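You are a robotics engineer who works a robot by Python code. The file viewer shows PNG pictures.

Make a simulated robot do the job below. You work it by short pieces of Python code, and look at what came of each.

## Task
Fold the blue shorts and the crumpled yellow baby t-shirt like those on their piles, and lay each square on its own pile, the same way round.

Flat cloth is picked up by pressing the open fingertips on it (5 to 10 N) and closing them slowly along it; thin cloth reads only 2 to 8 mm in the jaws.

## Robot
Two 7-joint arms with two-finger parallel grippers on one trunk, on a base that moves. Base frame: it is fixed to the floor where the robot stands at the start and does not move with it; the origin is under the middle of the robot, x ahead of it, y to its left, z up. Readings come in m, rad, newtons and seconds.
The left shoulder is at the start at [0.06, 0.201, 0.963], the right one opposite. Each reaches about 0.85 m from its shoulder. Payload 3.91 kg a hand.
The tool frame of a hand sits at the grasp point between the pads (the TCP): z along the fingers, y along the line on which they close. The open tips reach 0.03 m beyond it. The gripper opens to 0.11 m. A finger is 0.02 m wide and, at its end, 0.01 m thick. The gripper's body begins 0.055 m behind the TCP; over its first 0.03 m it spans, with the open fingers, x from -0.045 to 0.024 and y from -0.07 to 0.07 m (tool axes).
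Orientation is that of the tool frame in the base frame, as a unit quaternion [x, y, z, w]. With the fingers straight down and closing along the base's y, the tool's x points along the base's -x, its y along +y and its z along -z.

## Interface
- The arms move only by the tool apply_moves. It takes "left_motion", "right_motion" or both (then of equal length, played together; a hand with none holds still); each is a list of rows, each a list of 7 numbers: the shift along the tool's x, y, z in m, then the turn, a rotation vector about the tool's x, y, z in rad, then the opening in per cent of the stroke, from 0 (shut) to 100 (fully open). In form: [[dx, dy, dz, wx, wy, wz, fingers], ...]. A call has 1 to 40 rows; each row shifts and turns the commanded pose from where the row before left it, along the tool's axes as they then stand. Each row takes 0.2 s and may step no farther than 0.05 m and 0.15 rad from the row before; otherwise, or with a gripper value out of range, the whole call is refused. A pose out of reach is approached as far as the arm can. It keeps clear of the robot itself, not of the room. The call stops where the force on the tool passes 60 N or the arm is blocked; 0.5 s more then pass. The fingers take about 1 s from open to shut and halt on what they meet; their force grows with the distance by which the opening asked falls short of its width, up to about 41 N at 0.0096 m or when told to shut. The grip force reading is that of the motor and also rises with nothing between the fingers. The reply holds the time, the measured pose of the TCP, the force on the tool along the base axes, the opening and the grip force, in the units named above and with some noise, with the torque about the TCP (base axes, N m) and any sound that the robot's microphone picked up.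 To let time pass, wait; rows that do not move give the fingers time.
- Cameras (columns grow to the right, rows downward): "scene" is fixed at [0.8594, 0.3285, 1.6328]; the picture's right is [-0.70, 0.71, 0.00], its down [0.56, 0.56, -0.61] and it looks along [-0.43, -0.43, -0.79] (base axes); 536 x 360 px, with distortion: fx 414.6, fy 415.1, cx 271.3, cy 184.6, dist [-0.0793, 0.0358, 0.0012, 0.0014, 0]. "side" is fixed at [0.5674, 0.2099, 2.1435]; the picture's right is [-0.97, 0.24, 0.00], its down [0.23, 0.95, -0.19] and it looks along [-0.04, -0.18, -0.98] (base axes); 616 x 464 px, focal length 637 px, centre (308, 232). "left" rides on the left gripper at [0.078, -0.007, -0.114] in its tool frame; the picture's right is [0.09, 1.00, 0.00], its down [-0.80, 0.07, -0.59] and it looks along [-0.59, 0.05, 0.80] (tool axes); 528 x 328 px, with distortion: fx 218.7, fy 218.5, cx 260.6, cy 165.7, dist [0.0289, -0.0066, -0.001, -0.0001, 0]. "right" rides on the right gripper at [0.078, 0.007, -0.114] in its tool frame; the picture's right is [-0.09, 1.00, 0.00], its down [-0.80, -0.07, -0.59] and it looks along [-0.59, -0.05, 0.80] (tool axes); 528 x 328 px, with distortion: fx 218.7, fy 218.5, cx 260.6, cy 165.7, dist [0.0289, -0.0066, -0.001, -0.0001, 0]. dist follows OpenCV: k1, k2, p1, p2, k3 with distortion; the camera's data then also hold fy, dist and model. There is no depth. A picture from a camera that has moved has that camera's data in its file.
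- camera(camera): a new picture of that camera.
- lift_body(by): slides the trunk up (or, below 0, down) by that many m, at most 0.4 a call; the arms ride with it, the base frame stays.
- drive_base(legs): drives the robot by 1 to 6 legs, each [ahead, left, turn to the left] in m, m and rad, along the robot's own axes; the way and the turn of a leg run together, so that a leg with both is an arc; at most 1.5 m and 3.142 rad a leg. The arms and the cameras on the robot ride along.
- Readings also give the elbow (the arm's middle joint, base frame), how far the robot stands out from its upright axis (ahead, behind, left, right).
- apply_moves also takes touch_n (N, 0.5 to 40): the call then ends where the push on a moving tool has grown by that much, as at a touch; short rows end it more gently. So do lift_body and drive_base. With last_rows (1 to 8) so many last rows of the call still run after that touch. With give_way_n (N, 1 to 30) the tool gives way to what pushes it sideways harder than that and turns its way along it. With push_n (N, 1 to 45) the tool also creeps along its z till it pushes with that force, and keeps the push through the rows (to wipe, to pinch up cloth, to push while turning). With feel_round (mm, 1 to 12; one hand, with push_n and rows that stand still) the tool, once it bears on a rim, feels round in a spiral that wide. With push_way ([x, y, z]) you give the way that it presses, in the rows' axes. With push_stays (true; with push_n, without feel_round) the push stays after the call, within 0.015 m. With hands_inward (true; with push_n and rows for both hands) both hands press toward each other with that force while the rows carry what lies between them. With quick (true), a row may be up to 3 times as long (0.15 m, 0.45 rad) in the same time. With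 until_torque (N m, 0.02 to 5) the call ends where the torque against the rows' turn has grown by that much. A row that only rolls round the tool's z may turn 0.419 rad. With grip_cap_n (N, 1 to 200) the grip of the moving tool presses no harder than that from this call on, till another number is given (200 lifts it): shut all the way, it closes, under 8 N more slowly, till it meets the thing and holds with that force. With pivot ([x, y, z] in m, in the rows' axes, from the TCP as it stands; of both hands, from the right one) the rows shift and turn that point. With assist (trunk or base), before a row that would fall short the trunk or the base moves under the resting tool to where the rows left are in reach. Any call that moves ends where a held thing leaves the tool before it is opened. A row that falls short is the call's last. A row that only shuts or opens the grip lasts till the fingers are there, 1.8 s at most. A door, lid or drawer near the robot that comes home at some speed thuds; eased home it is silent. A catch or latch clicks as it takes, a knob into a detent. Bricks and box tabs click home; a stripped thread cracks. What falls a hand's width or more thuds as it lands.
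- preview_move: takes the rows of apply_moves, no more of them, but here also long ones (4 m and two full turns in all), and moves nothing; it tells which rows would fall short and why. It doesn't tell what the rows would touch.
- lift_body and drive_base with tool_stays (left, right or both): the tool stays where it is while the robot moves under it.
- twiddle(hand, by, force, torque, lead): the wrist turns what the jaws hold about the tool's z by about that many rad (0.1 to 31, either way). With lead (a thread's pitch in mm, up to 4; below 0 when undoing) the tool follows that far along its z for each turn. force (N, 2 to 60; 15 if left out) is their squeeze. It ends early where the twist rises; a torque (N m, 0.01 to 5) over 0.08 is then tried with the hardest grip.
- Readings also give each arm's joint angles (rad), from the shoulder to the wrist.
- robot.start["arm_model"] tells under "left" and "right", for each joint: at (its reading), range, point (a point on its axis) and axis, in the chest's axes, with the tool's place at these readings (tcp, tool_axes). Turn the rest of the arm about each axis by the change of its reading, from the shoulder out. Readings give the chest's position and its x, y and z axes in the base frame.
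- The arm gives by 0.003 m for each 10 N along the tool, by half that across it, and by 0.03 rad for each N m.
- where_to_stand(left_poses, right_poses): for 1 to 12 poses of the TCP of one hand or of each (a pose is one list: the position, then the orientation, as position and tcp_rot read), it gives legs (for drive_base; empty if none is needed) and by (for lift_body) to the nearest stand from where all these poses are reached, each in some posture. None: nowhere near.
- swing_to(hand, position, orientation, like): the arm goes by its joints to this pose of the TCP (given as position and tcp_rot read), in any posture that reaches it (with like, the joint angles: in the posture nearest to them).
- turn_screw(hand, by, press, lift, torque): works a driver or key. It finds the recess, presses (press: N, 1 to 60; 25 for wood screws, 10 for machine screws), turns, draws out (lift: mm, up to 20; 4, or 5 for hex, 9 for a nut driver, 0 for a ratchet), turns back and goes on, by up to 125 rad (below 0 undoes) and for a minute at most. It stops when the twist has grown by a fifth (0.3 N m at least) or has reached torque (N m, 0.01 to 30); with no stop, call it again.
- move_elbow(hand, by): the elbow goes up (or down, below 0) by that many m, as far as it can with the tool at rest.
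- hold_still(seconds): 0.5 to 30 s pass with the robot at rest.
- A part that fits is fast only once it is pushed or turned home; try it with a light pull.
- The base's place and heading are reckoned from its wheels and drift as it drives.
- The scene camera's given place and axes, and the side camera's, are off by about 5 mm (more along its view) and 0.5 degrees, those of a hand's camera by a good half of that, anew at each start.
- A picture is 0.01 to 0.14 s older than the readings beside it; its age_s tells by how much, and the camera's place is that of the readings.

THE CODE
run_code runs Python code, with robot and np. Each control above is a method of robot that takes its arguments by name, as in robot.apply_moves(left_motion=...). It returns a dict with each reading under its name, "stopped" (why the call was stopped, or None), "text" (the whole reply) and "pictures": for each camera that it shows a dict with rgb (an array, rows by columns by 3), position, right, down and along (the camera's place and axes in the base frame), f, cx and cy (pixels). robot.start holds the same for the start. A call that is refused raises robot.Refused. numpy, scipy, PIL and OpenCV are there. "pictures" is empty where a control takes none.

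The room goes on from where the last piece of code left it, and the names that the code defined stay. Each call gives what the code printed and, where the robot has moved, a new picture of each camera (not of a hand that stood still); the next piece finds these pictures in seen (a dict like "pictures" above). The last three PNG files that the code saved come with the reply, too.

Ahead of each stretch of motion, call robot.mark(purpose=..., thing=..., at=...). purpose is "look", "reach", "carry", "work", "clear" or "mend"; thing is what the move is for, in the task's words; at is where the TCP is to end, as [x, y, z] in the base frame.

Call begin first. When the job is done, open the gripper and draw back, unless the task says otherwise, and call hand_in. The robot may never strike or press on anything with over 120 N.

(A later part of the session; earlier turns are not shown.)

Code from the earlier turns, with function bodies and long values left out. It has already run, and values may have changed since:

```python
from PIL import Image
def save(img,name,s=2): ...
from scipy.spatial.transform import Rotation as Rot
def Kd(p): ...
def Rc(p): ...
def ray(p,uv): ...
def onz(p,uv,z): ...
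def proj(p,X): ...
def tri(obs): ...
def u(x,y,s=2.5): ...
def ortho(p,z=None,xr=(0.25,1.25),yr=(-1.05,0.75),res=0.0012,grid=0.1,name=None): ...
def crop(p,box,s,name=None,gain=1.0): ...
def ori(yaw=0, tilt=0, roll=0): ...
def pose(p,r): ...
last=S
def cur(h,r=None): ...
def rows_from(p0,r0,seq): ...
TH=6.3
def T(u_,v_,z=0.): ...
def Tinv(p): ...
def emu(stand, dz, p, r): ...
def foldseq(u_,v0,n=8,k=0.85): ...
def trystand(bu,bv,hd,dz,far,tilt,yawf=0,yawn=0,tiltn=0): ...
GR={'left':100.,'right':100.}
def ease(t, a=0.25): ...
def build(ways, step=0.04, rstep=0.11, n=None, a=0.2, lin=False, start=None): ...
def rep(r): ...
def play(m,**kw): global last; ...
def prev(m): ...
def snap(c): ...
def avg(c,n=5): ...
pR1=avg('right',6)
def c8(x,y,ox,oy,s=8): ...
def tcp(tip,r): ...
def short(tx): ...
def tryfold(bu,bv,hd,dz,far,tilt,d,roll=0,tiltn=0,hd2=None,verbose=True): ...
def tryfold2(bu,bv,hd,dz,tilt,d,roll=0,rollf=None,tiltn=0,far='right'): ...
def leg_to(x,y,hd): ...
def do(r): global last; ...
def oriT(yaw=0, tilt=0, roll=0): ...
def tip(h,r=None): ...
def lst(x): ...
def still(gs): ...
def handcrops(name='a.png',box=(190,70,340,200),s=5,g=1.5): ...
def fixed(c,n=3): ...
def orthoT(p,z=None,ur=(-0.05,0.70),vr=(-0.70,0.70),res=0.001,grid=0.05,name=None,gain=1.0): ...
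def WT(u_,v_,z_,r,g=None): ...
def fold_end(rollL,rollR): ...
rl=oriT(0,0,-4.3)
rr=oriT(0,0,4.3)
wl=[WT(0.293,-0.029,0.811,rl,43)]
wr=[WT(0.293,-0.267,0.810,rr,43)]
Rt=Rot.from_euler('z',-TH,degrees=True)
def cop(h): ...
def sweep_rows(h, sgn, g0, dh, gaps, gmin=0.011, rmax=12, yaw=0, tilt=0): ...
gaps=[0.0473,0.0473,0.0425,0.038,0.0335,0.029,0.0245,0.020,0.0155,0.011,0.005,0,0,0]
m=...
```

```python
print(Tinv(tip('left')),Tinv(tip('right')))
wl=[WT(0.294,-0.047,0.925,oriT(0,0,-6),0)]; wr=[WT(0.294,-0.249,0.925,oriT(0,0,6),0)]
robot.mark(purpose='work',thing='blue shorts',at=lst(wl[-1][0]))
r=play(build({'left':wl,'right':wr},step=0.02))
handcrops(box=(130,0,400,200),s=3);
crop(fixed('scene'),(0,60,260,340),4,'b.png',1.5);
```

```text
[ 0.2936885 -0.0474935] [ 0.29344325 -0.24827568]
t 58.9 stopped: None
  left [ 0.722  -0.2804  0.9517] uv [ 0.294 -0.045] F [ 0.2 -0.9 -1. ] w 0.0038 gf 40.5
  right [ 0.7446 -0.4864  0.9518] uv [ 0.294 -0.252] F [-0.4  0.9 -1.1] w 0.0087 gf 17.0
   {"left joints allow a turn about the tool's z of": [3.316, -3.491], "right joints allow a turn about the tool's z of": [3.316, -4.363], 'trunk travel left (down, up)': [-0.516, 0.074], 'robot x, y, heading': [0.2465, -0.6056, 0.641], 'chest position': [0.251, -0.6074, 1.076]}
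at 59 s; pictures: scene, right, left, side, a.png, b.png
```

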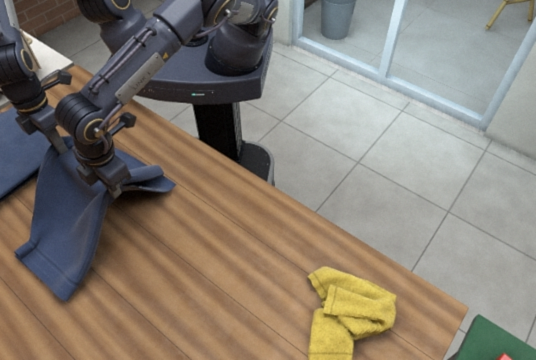

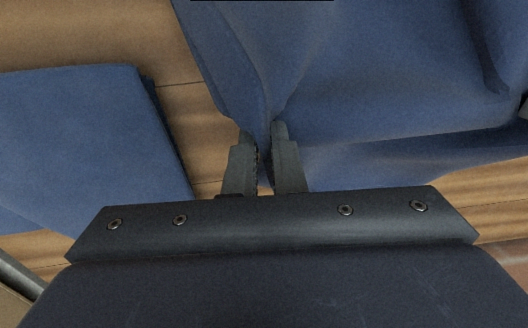

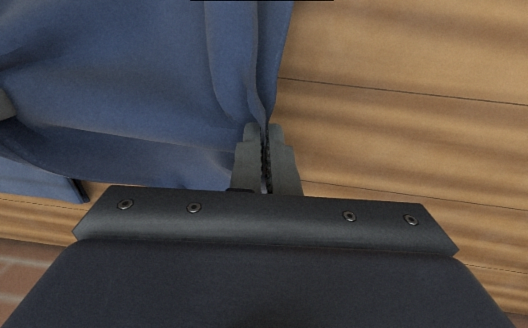

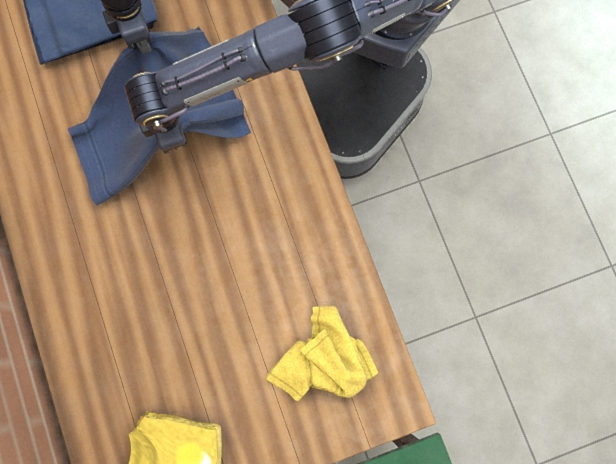

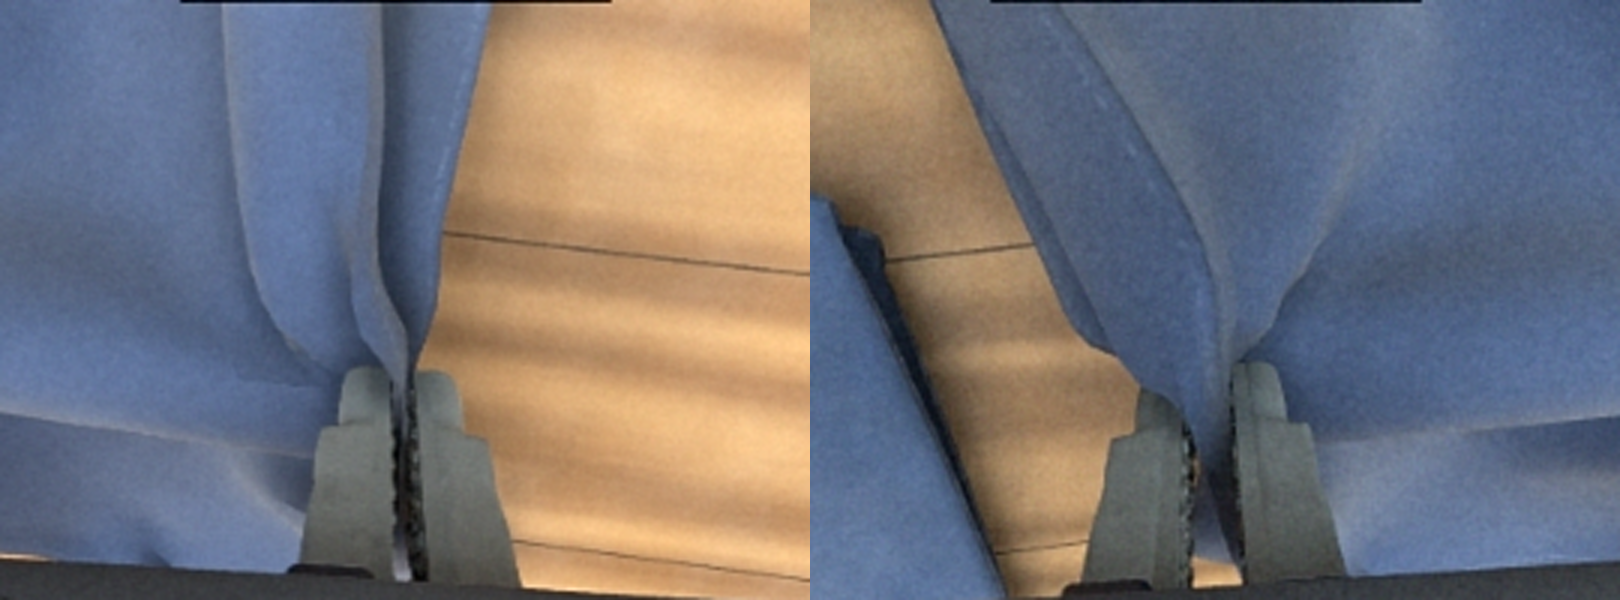

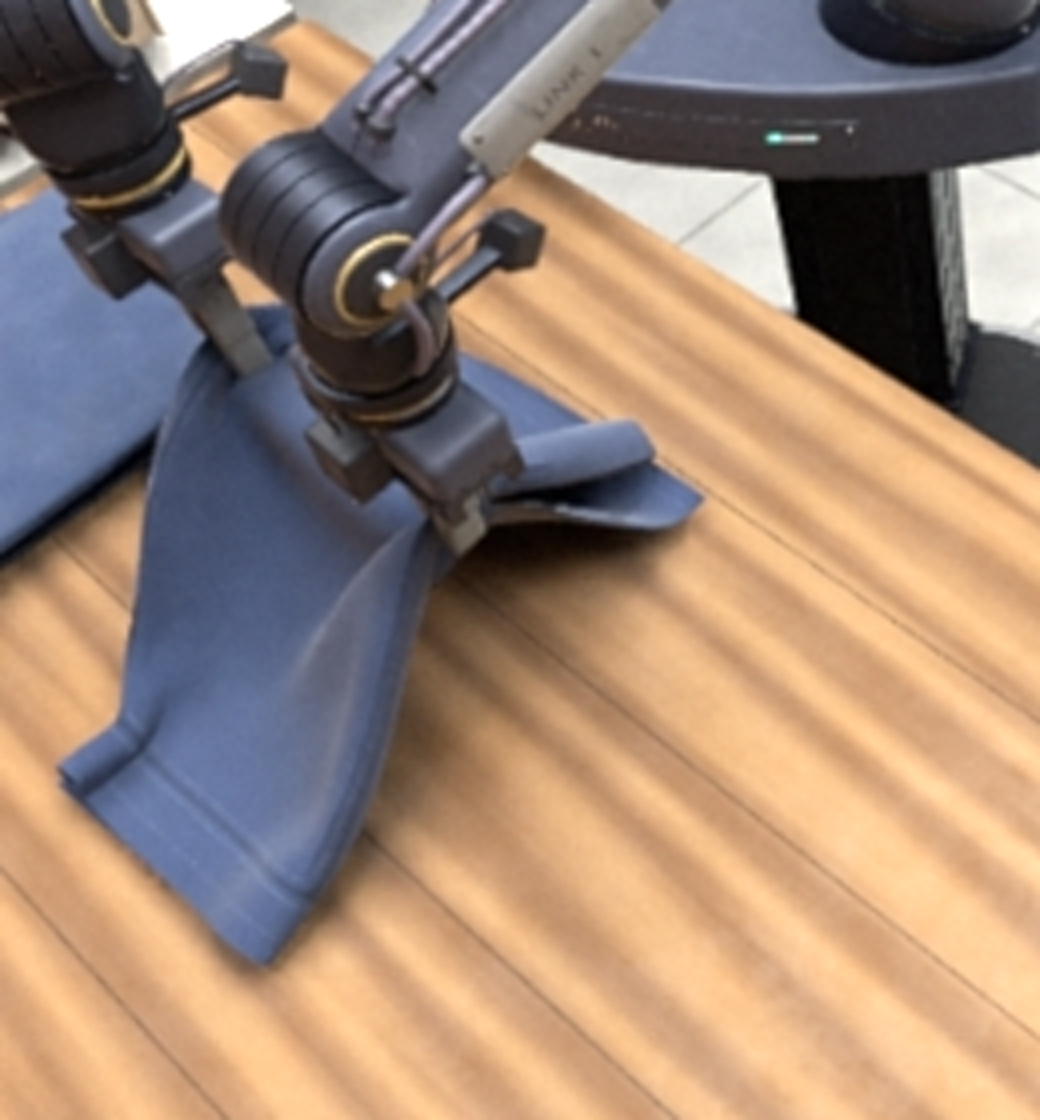

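```python
def carry_frame(stand_new):
    # maps a pose wanted after the drive to the pose the hand must have before it
    bx,by,bh=last['robot x, y, heading']; nx,ny,nh=stand_new
    dR=Rot.from_euler('z',bh-np.radians(nh))
    def f(w):
        p,r,g=w; q=dR.apply(np.array(p)-[nx,ny,0])+[bx,by,0]
        return (q,dR*r,g)
    return f
def standT(bu,bv,hd): b=T(bu,bv); return (b[0],b[1],hd+TH)
vL,vR=-0.397,-0.599
def laypath(tiltend=45,u0=0.58):
    pts=[(u0,1.095,42),(0.52,1.04,42),(0.45,1.005,42),(0.36,0.94,43),(0.295,0.875,tiltend),(0.265,0.842,tiltend)]
    return [WT(a,vL,z,oriT(0,t,-3),0) for a,z,t in pts],[WT(a,vR,z,oriT(0,t,-2),0) for a,z,t in pts]
for st in [(-0.18,-0.30,-5),(-0.17,-0.31,-5),(-0.16,-0.31,-8),(-0.19,-0.31,-8)]:
    f=carry_frame(standT(*st))
    l,r_=laypath()
    wl=[WT(0.31,-0.047,1.06,oriT(0,5,-4),0),f(WT(0.50,vL,1.14,oriT(0,28,-3),0))]+[f(w) for w in l]
    wr=[WT(0.31,-0.249,1.06,oriT(0,5,3),0),f(WT(0.50,vR,1.14,oriT(0,28,-2),0))]+[f(w) for w in r_]
    m=build({'left':wl,'right':wr},step=0.045,a=0.01)
    print(st,len(m['left_motion']),short(prev(m)))
```

```text
(-0.18, -0.3, -5) 22 every row is in reach
(-0.17, -0.31, -5) 22 every row is in reach
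(-0.16, -0.31, -8) 24 every row is in reach
(-0.19, -0.31, -8) 24 every row is in reach
at 59 s; pictures: scene, side
```

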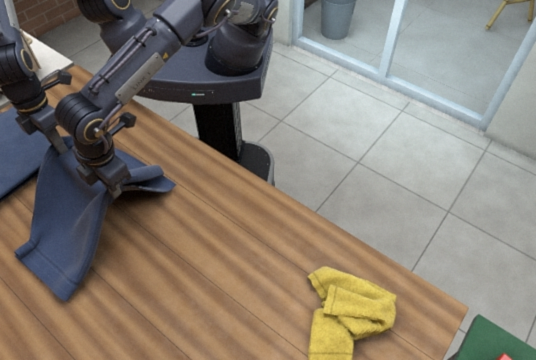

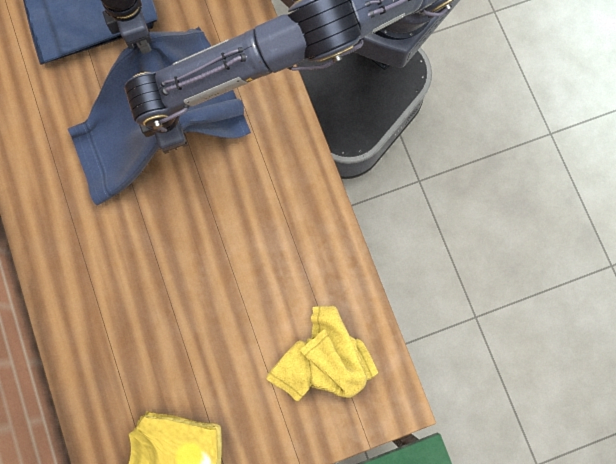

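```python
ST=standT(-0.18,-0.30,-5); f=carry_frame(ST)
wl=[WT(0.30,-0.047,1.06,oriT(0,3,-4),0),f(WT(0.46,vL,1.135,oriT(0,20,-3),0))]
wr=[WT(0.30,-0.249,1.06,oriT(0,3,3),0),f(WT(0.46,vR,1.135,oriT(0,20,-2),0))]
m=build({'left':wl,'right':wr},step=0.025,rstep=0.08)
tx=prev(m); print(len(m['left_motion']),short(tx))
if tx.startswith('every'):
    robot.mark(purpose='carry',thing='blue shorts',at=lst(wl[-1][0]))
    r=play(m)
    crop(fixed('scene'),(0,20,300,320),4,'b.png',1.5)
```

```text
18 every row is in reach
t 63.7 stopped: None
  left [ 0.7798 -0.258   1.1634] uv [ 0.354 -0.029] F [ 0.8 -0.2 -1.4] w 0.0038 gf 40.6
  right [ 0.9145 -0.408   1.163 ] uv [ 0.471 -0.193] F [-0.3  0.4 -1.2] w 0.0084 gf 15.3
   {"left joints allow a turn about the tool's z of": [3.665, -2.443], "right joints allow a turn about the tool's z of": [2.967, -3.142], 'trunk travel left (down, up)': [-0.516, 0.074], 'robot x, y, heading': [0.2465, -0.6056, 0.641], 'chest position': [0.2513, -0.6073, 1.076]}
at 64 s; pictures: scene, right, left, side, b.png
```

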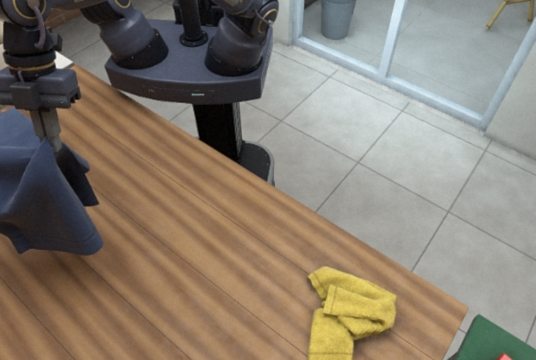

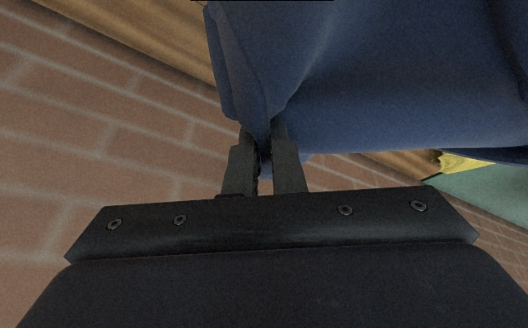

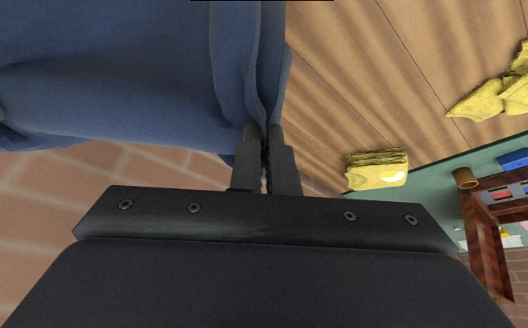

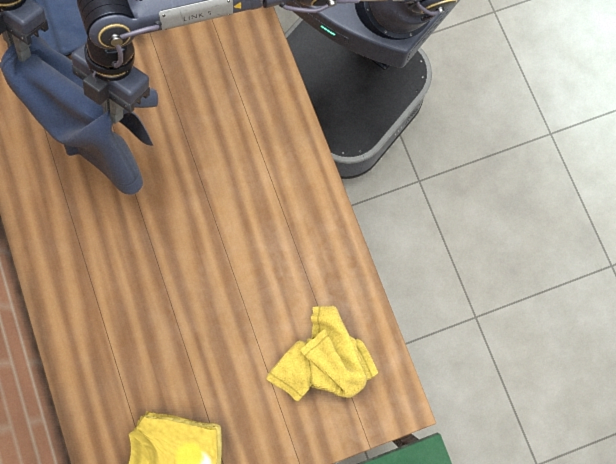

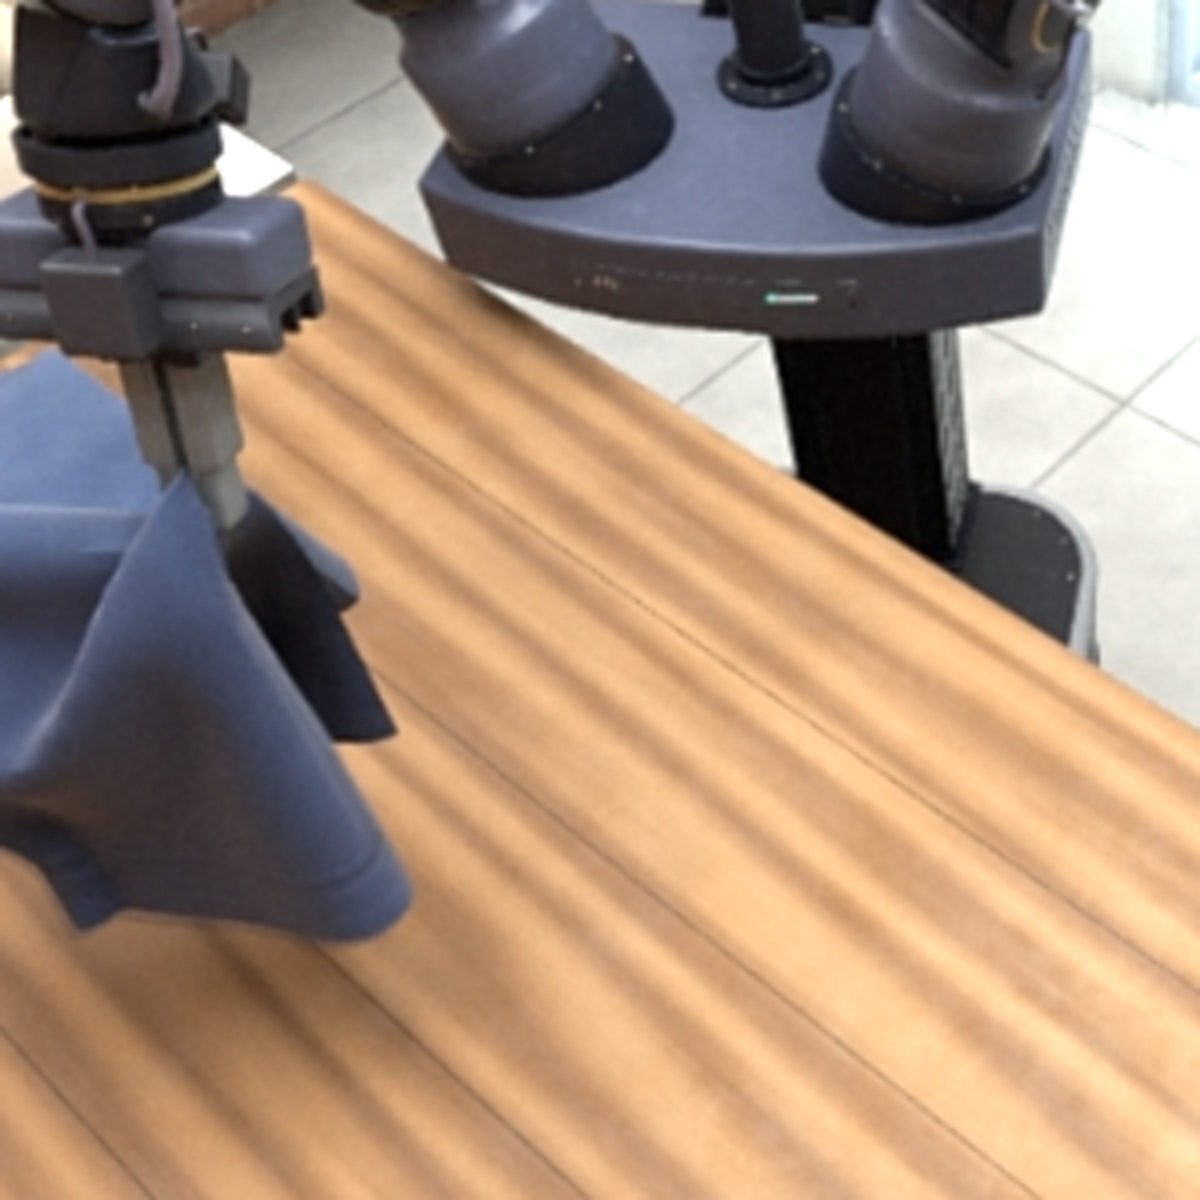

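```python
L=leg_to(*ST); print(L)
robot.mark(purpose='carry',thing='blue shorts',at=lst(WT(0.46,vL,1.135,oriT(0,20,-3))[0]))
r=do(robot.drive_base(legs=[L]))
print(Tinv(tip('left')),Tinv(tip('right')))
sd=fixed('side'); pl=avg('left',3)
crop(sd,(0,0,260,140),5,'a.png',1.3)
orthoT(pl,ur=(0.3,0.75),vr=(-0.55,0.1),res=0.0007,name='b.png',gain=1.3);
```

```text
[0.037736916574398455, 0.008125305110705585, -0.6183107197240737]
t 66.4 stopped: None
  left [ 0.9169 -0.6048  1.1636] uv [ 0.452 -0.389] F [ 0.3 -0.5 -1.3] w 0.0038 gf 41.0
  right [ 0.9418 -0.8047  1.163 ] uv [ 0.455 -0.59 ] F [ 0.   0.5 -1. ] w 0.0084 gf 14.4
   {'trunk travel left (down, up)': [-0.516, 0.074], 'robot x, y, heading': [0.2796, -0.5901, 0.027], 'chest position': [0.2837, -0.5898, 1.076]}
[ 0.46226113 -0.39009365] [ 0.46497951 -0.59100365]
at 67 s; pictures: scene, right, left, side, a.png, b.png
```

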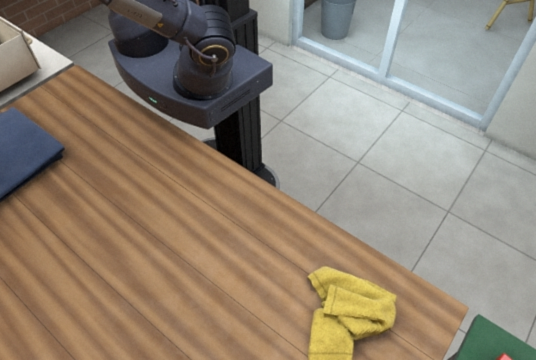

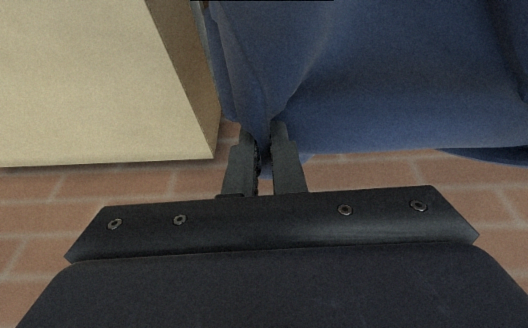

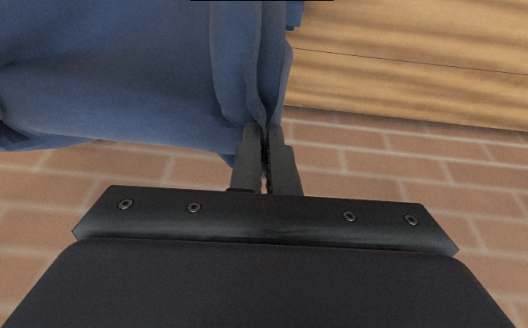

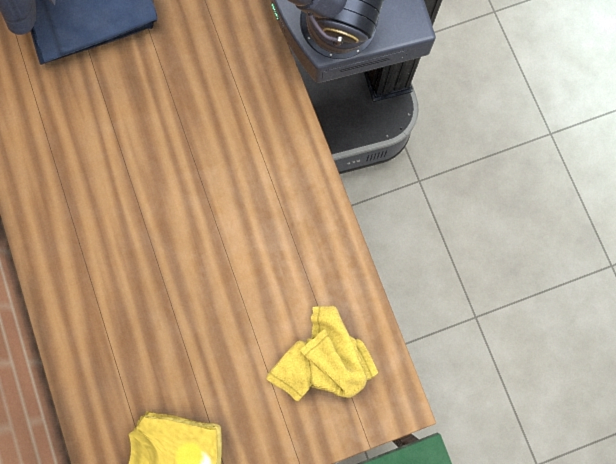

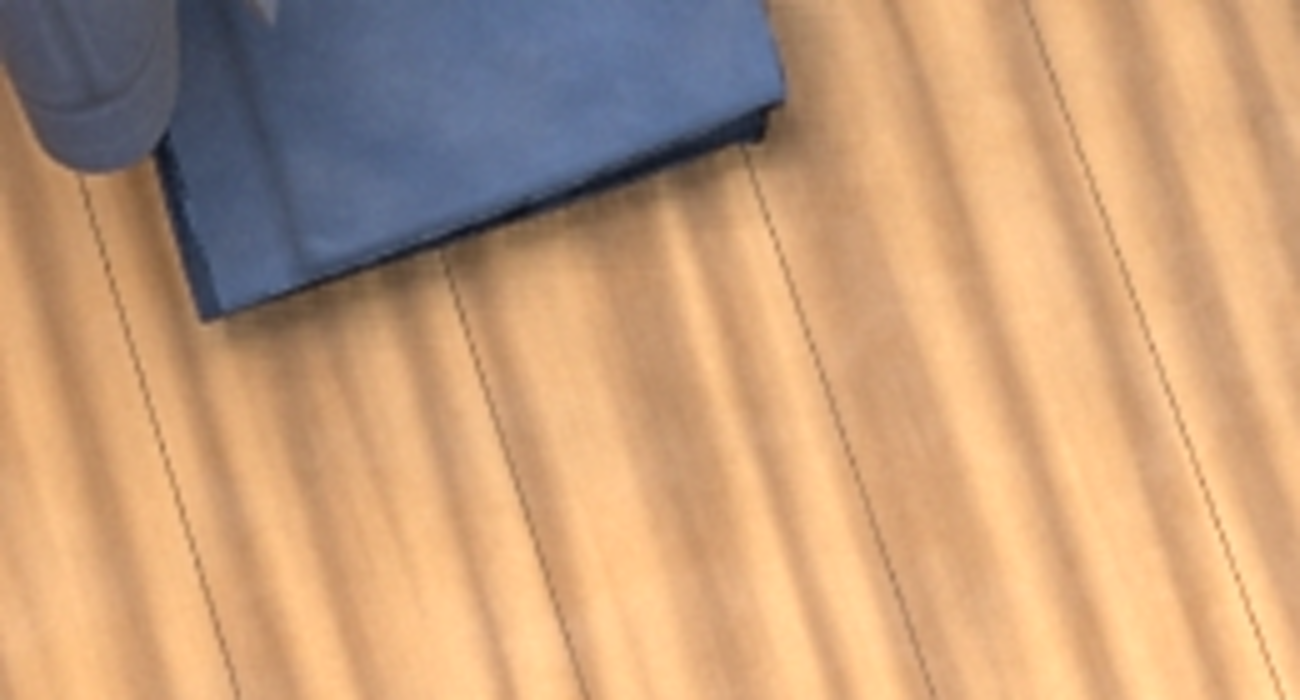

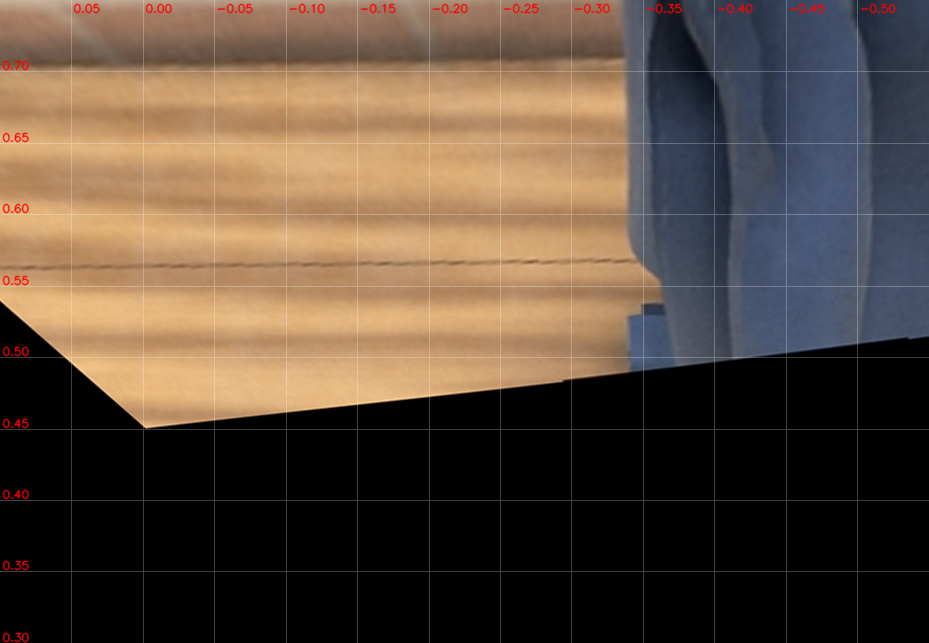

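```python
pr=avg('right',3)
print('cam',Tinv(pr['position']).round(3),pr['position'][2])
for nm,q in [('top far',(214,158)),('top near',(145,0)),('foot far',(221,120)),('foot near',(190,5))]:
    print(nm,[(z,tuple(Tinv(onz(pr,q,z)).round(3))) for z in (0.815,0.9,0.96,1.0,1.05)])
for nm,q in [('foot near',c8(1358-720,410,0,50,4)),('foot far',c8(1655-720,535,0,50,4))]:
    print(nm,Tinv(onz(pR1,q,0.815)).round(3))
crop(pr,(60,0,330,200),4,'a.png',1.4);
```

```text
cam [ 0.343 -0.582] 1.2427
top far [(0.815, (np.float64(0.927), np.float64(-0.782))), (0.9, (np.float64(0.811), np.float64(-0.742))), (0.96, (np.float64(0.729), np.float64(-0.714))), (1.0, (np.float64(0.675), np.float64(-0.696))), (1.05, (np.float64(0.606), np.float64(-0.672)))]
top near [(0.815, (np.float64(0.483), np.float64(-0.783))), (0.9, (np.float64(0.455), np.float64(-0.743))), (0.96, (np.float64(0.436), np.float64(-0.715))), (1.0, (np.float64(0.423), np.float64(-0.696))), (1.05, (np.float64(0.406), np.float64(-0.673)))]
foot far [(0.815, (np.float64(0.756), np.float64(-0.72))), (0.9, (np.float64(0.674), np.float64(-0.692))), (0.96, (np.float64(0.616), np.float64(-0.673))), (1.0, (np.float64(0.578), np.float64(-0.66))), (1.05, (np.float64(0.529), np.float64(-0.644)))]
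foot near [(0.815, (np.float64(0.494), np.float64(-0.712))), (0.9, (np.float64(0.464), np.float64(-0.686))), (0.96, (np.float64(0.443), np.float64(-0.668))), (1.0, (np.float64(0.429), np.float64(-0.656))), (1.05, (np.float64(0.411), np.float64(-0.64)))]
foot near [ 0.386 -0.73 ]
foot far [ 0.719 -0.722]
at 69 s; pictures: a.png
```

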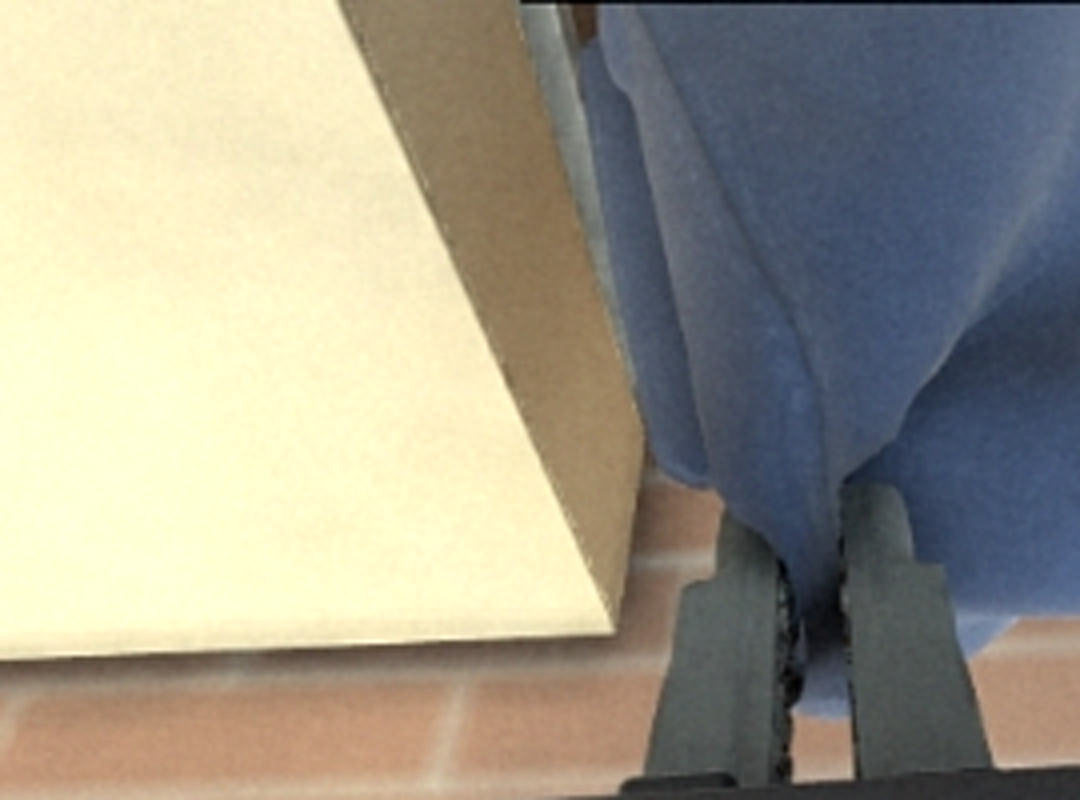

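```python
vL,vR=-0.392,-0.593
pts=[(0.565,1.105,38),(0.52,1.042,40),(0.45,1.0,42),(0.36,0.938,44),(0.295,0.878,45)]
wl=[WT(a,vL,z,oriT(0.6,t,-3),0) for a,z,t in pts]; wr=[WT(a+0.002,vR,z,oriT(0.6,t,-2),0) for a,z,t in pts]
m=build({'left':wl,'right':wr},step=0.025,rstep=0.08,a=0.15)
tx=prev(m); print(len(m['left_motion']),short(tx))
if tx.startswith('every'):
    robot.mark(purpose='carry',thing='blue shorts',at=lst(WT(0.262,vL,0.842,oriT(0,45,-3))[0]))
    r=play(m); print(r['right_elbow'])
    sd=fixed('side'); sc=fixed('scene')
    crop(sd,(0,0,260,140),5,'a.png',1.3); crop(sc,(0,0,160,240),4,'b.png',1.5)
```

```text
22 every row is in reach
t 74.3 stopped: None
  left [ 0.7403 -0.627   0.8984] uv [ 0.274 -0.391] F [ 0.8 -0.7 -0.5] w 0.0038 gf 40.9
  right [ 0.764  -0.8264  0.8992] uv [ 0.276 -0.592] F [ 0.9  1.1 -0.3] w 0.0084 gf 15.1
   {"left joints allow a turn about the tool's z of": [1.571, -3.491], "right joints allow a turn about the tool's z of": [2.443, -5.236], 'trunk travel left (down, up)': [-0.516, 0.074], 'robot x, y, heading': [0.2796, -0.5901, 0.027], 'chest position': [0.2824, -0.5906, 1.0757]}
[0.506, -0.995, 1.286]
at 74 s; pictures: scene, right, left, side, a.png, b.png
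```

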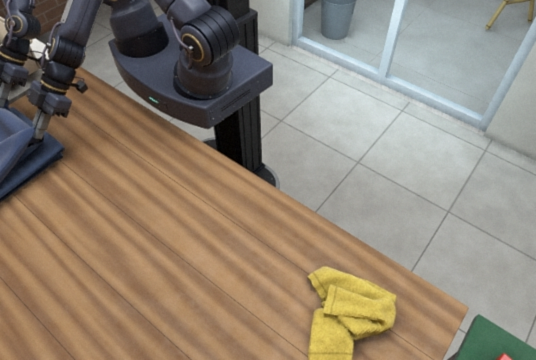

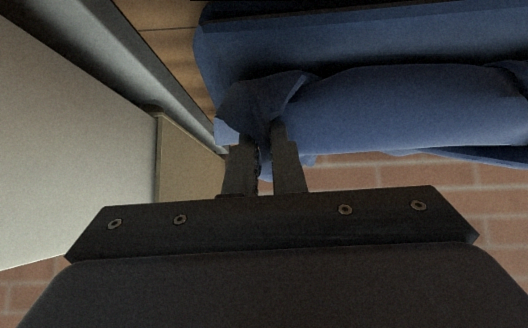

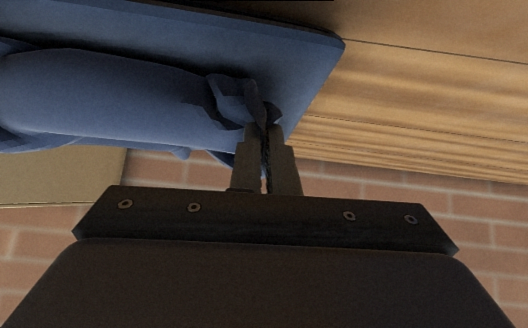

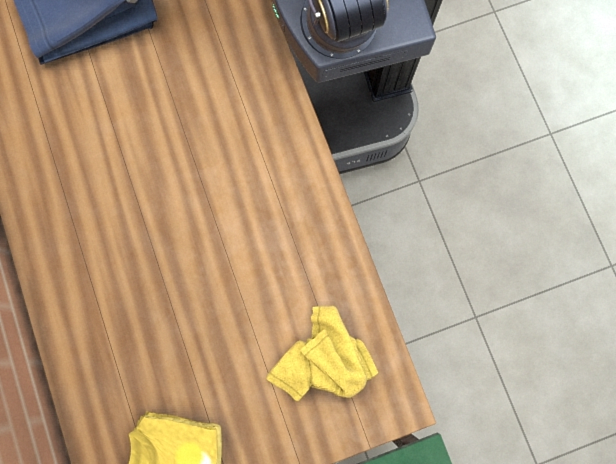

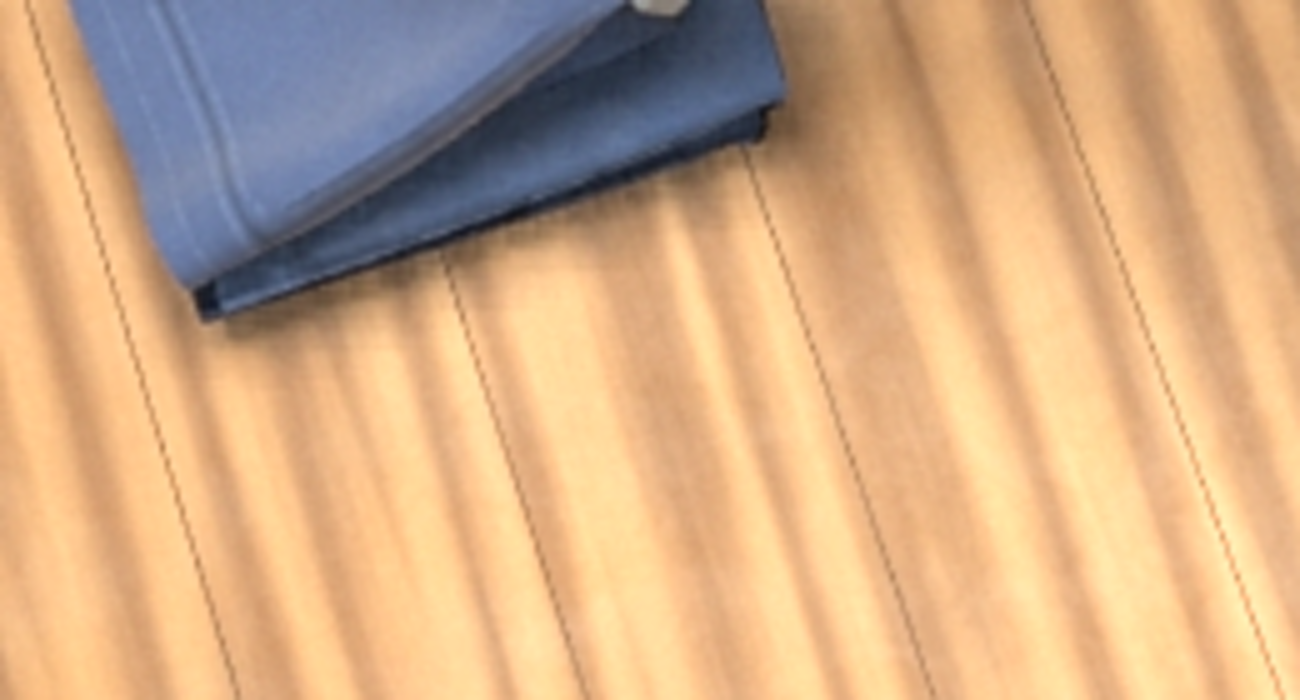

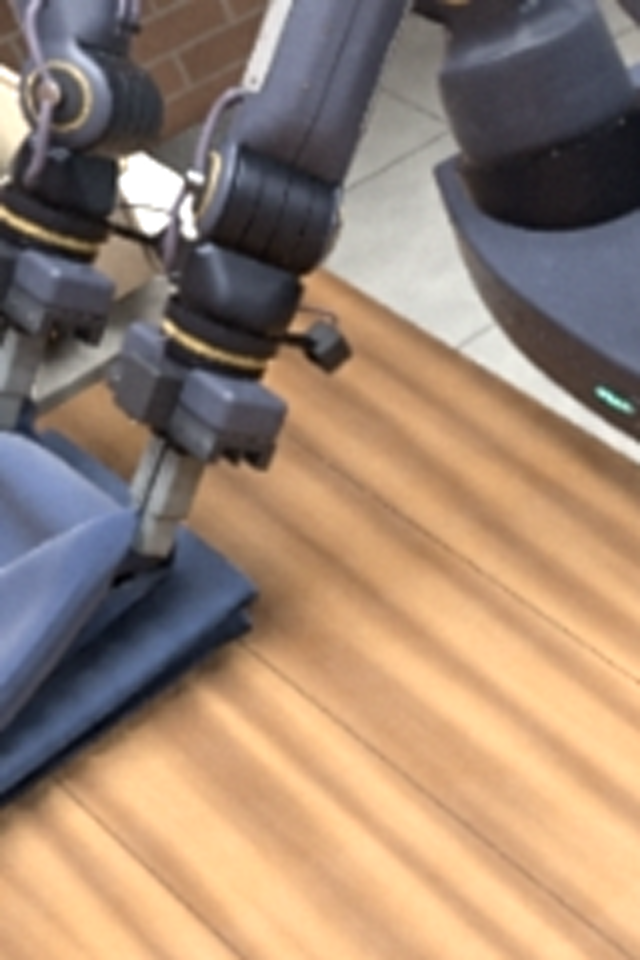

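```python
pl=avg('left',4); pr=avg('right',4)
a=orthoT(pl,ur=(0.22,0.42),vr=(-0.50,-0.30),res=0.0003,grid=0.02,gain=2,z=0.823); b=orthoT(pr,ur=(0.22,0.42),vr=(-0.70,-0.50),res=0.0003,grid=0.02,gain=2,z=0.823)
Image.fromarray(np.hstack([a,b])).save('a.png')
orthoT(sd,ur=(0.22,0.6),vr=(-0.55,-0.3),res=0.0004,grid=0.02,gain=1.3,z=0.825,name='b.png')
Image.fromarray(np.vstack([crop(pl,(0,0,400,190),3,None,2),crop(pr,(128,0,528,190),3,None,2)])).save('c.png')
```

```text
at 74 s; pictures: a.png, b.png, c.png
```

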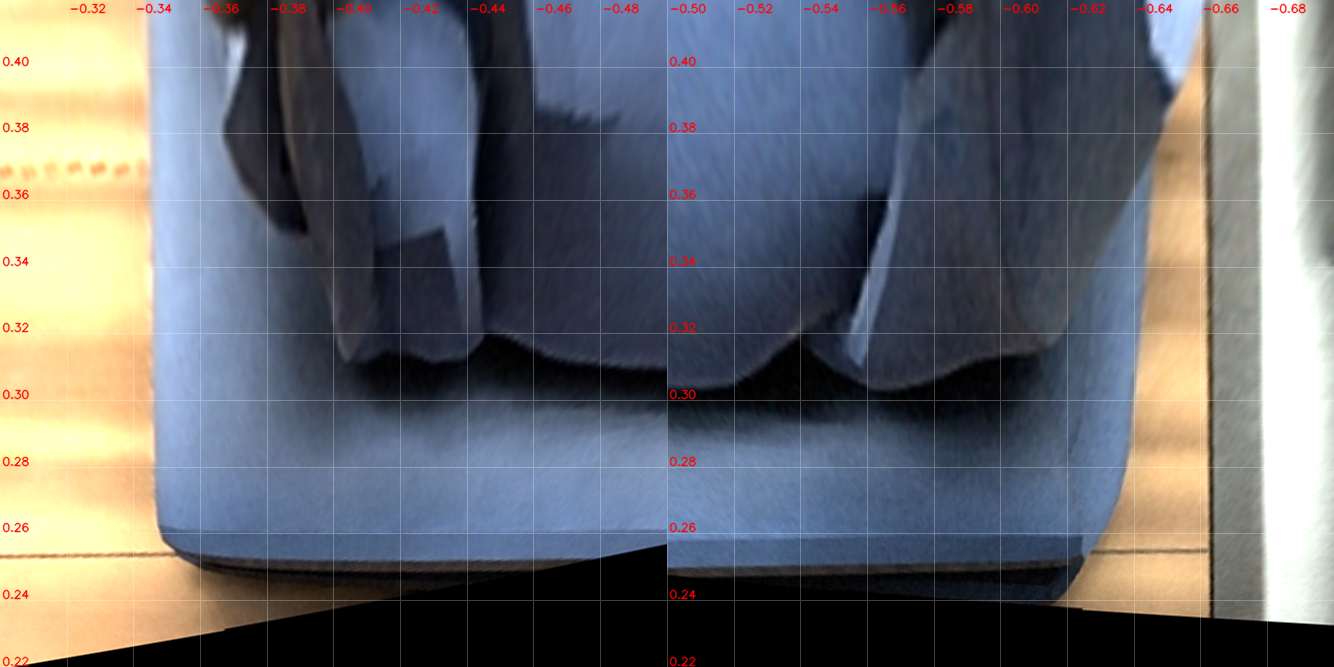

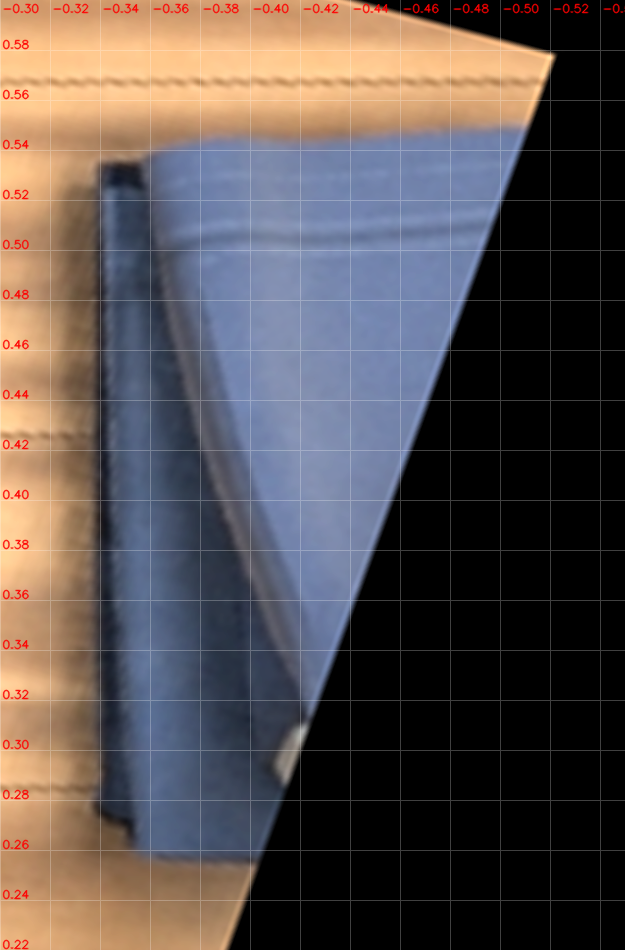

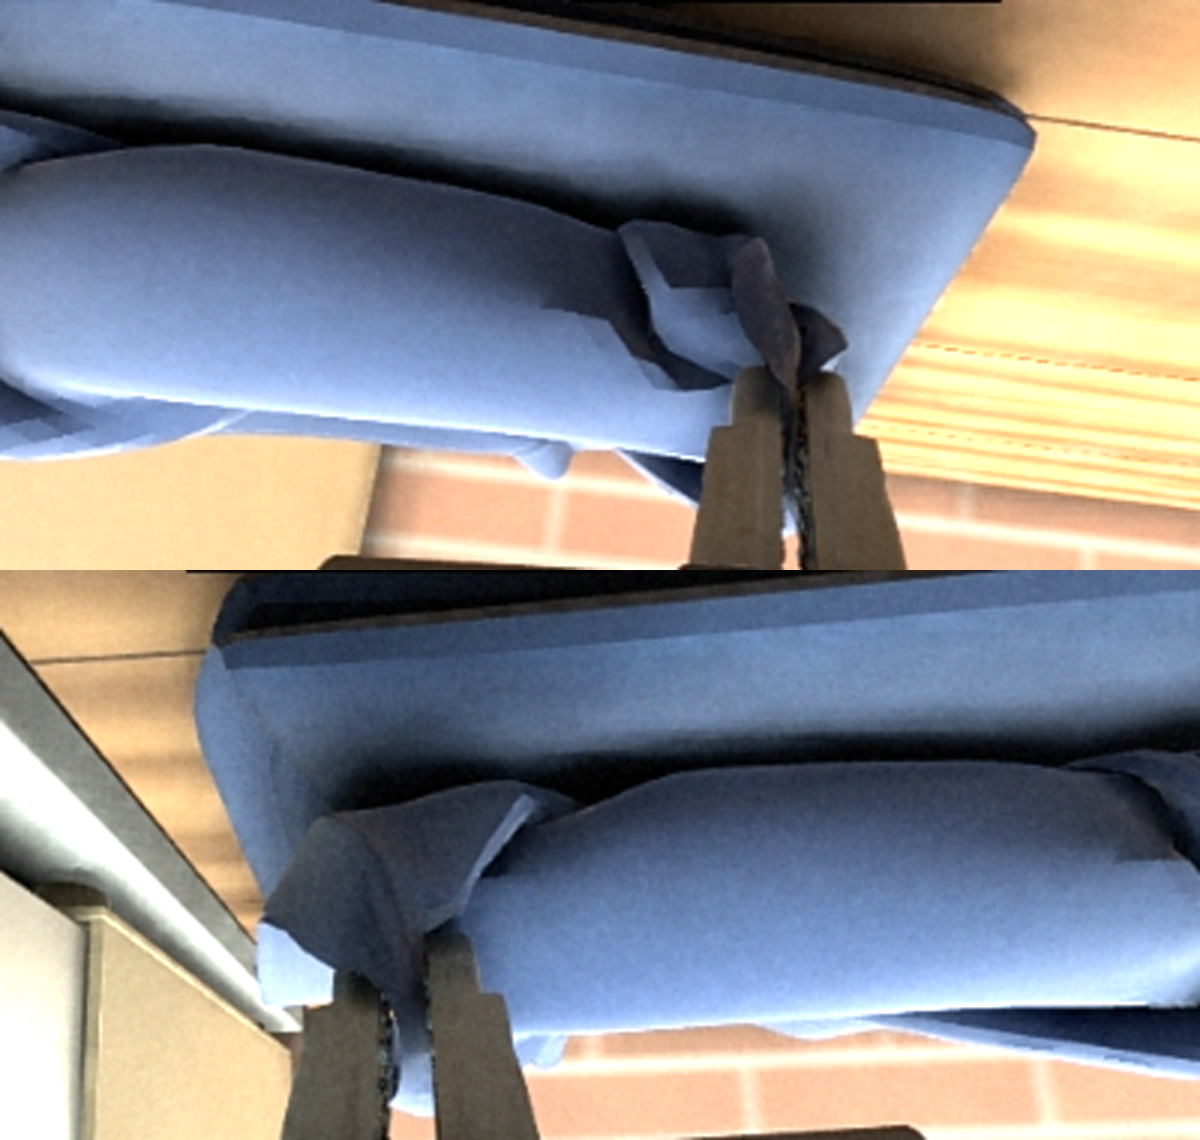

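```python
rl=oriT(0.6,47,-3); rr=oriT(0.6,47,-2)
vL,vR=-0.389,-0.590
m=build({'left':[WT(0.278,vL,0.862,rl,0),WT(0.266,vL,0.850,rl,0)],'right':[WT(0.277,vR,0.862,rr,0),WT(0.264,vR,0.850,rr,0)]},step=0.012)
tx=prev(m); print(short(tx))
robot.mark(purpose='carry',thing='blue shorts',at=lst(WT(0.266,vL,0.85,rl)[0]))
r=play(m)
robot.mark(purpose='clear',thing='blue shorts',at=lst(WT(0.23,vL+0.02,0.96,oriT(0,20))[0]))
GR['left']=8; GR['right']=10
wl=[WT(0.266,vL+0.016,0.851,rl,38),WT(0.235,vL+0.018,0.885,rl,40),WT(0.24,vL+0.03,0.98,oriT(0,18,0),60)]
wr=[WT(0.264,vR-0.014,0.851,rr,38),WT(0.233,vR-0.014,0.885,rr,40),WT(0.24,vR+0.01,0.98,oriT(0,18,0),60)]
m=build({'left':wl[:1],'right':wr[:1]},n=5,a=0)
r=play(m)
m=build({'left':wl[1:],'right':wr[1:]},step=0.025)
tx=prev(m); print(short(tx))
if tx.startswith('every'): r=play(m)
pl=avg('left',4); pr=avg('right',4); sd=fixed('side'); sc=fixed('scene')
Image.fromarray(np.vstack([crop(pl,(0,0,400,190),3,None,1.5),crop(pr,(128,0,528,190),3,None,1.6)])).save('c.png')
crop(sd,(0,0,260,140),5,'a.png',1.3); crop(sc,(0,60,160,240),5,'b.png',1.6);
```

```text
every row is in reach
t 75.8 stopped: None
  left [ 0.7107 -0.627   0.8715] uv [ 0.245 -0.388] F [ 1.7 -1.3  1.9] w 0.0038 gf 40.7
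  right [ 0.7305 -0.8271  0.871 ] uv [ 0.242 -0.589] F [1.3 1.  2.2] w 0.0084 gf 15.1
   {"left joints allow a turn about the tool's z of": [0.0, -4.538], "right joints allow a turn about the tool's z of": [2.443, -4.887], 'trunk travel left (down, up)': [-0.516, 0.074], 'robot x, y, heading': [0.2796, -0.5901, 0.027], 'chest position': [0.2821, -0.5907, 1.0759]}
t 77.9 stopped: None
  left [ 0.7076 -0.6111  0.8707] uv [ 0.243 -0.372] F [ 0.  -0.7  0. ] w 0.0422 gf 0.1
  right [ 0.7313 -0.8418  0.8701] uv [ 0.241 -0.604] F [-0.3  0.   0.2] w 0.0418 gf 0.1
   {"left joints allow a turn about the tool's z of": [0.0, -4.538], "right joints allow a turn about the tool's z of": [2.443, -4.887], 'trunk travel left (down, up)': [-0.516, 0.074], 'robot x, y, heading': [0.2796, -0.5901, 0.027], 'chest position': [0.2819, -0.5908, 1.0761]}
every row is in reach
t 82.2 stopped: None
  left [ 0.6944 -0.5987  1.009 ] uv [ 0.231 -0.358] F [ 0.1  0.1 -0.3] w 0.0654 gf 0.1
  right [ 0.7186 -0.8187  1.0087] uv [ 0.231 -0.58 ] F [-0.1  0.   0. ] w 0.0646 gf 0.0
   {"left joints allow a turn about the tool's z of": [4.363, -3.142], "right joints allow a turn about the tool's z of": [2.618, -3.84], 'trunk travel left (down, up)': [-0.516, 0.074], 'robot x, y, heading': [0.2796, -0.5901, 0.027], 'chest position': [0.2822, -0.5901, 1.0761]}
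at 82 s; pictures: scene, right, left, side, c.png, a.png, b.png
```

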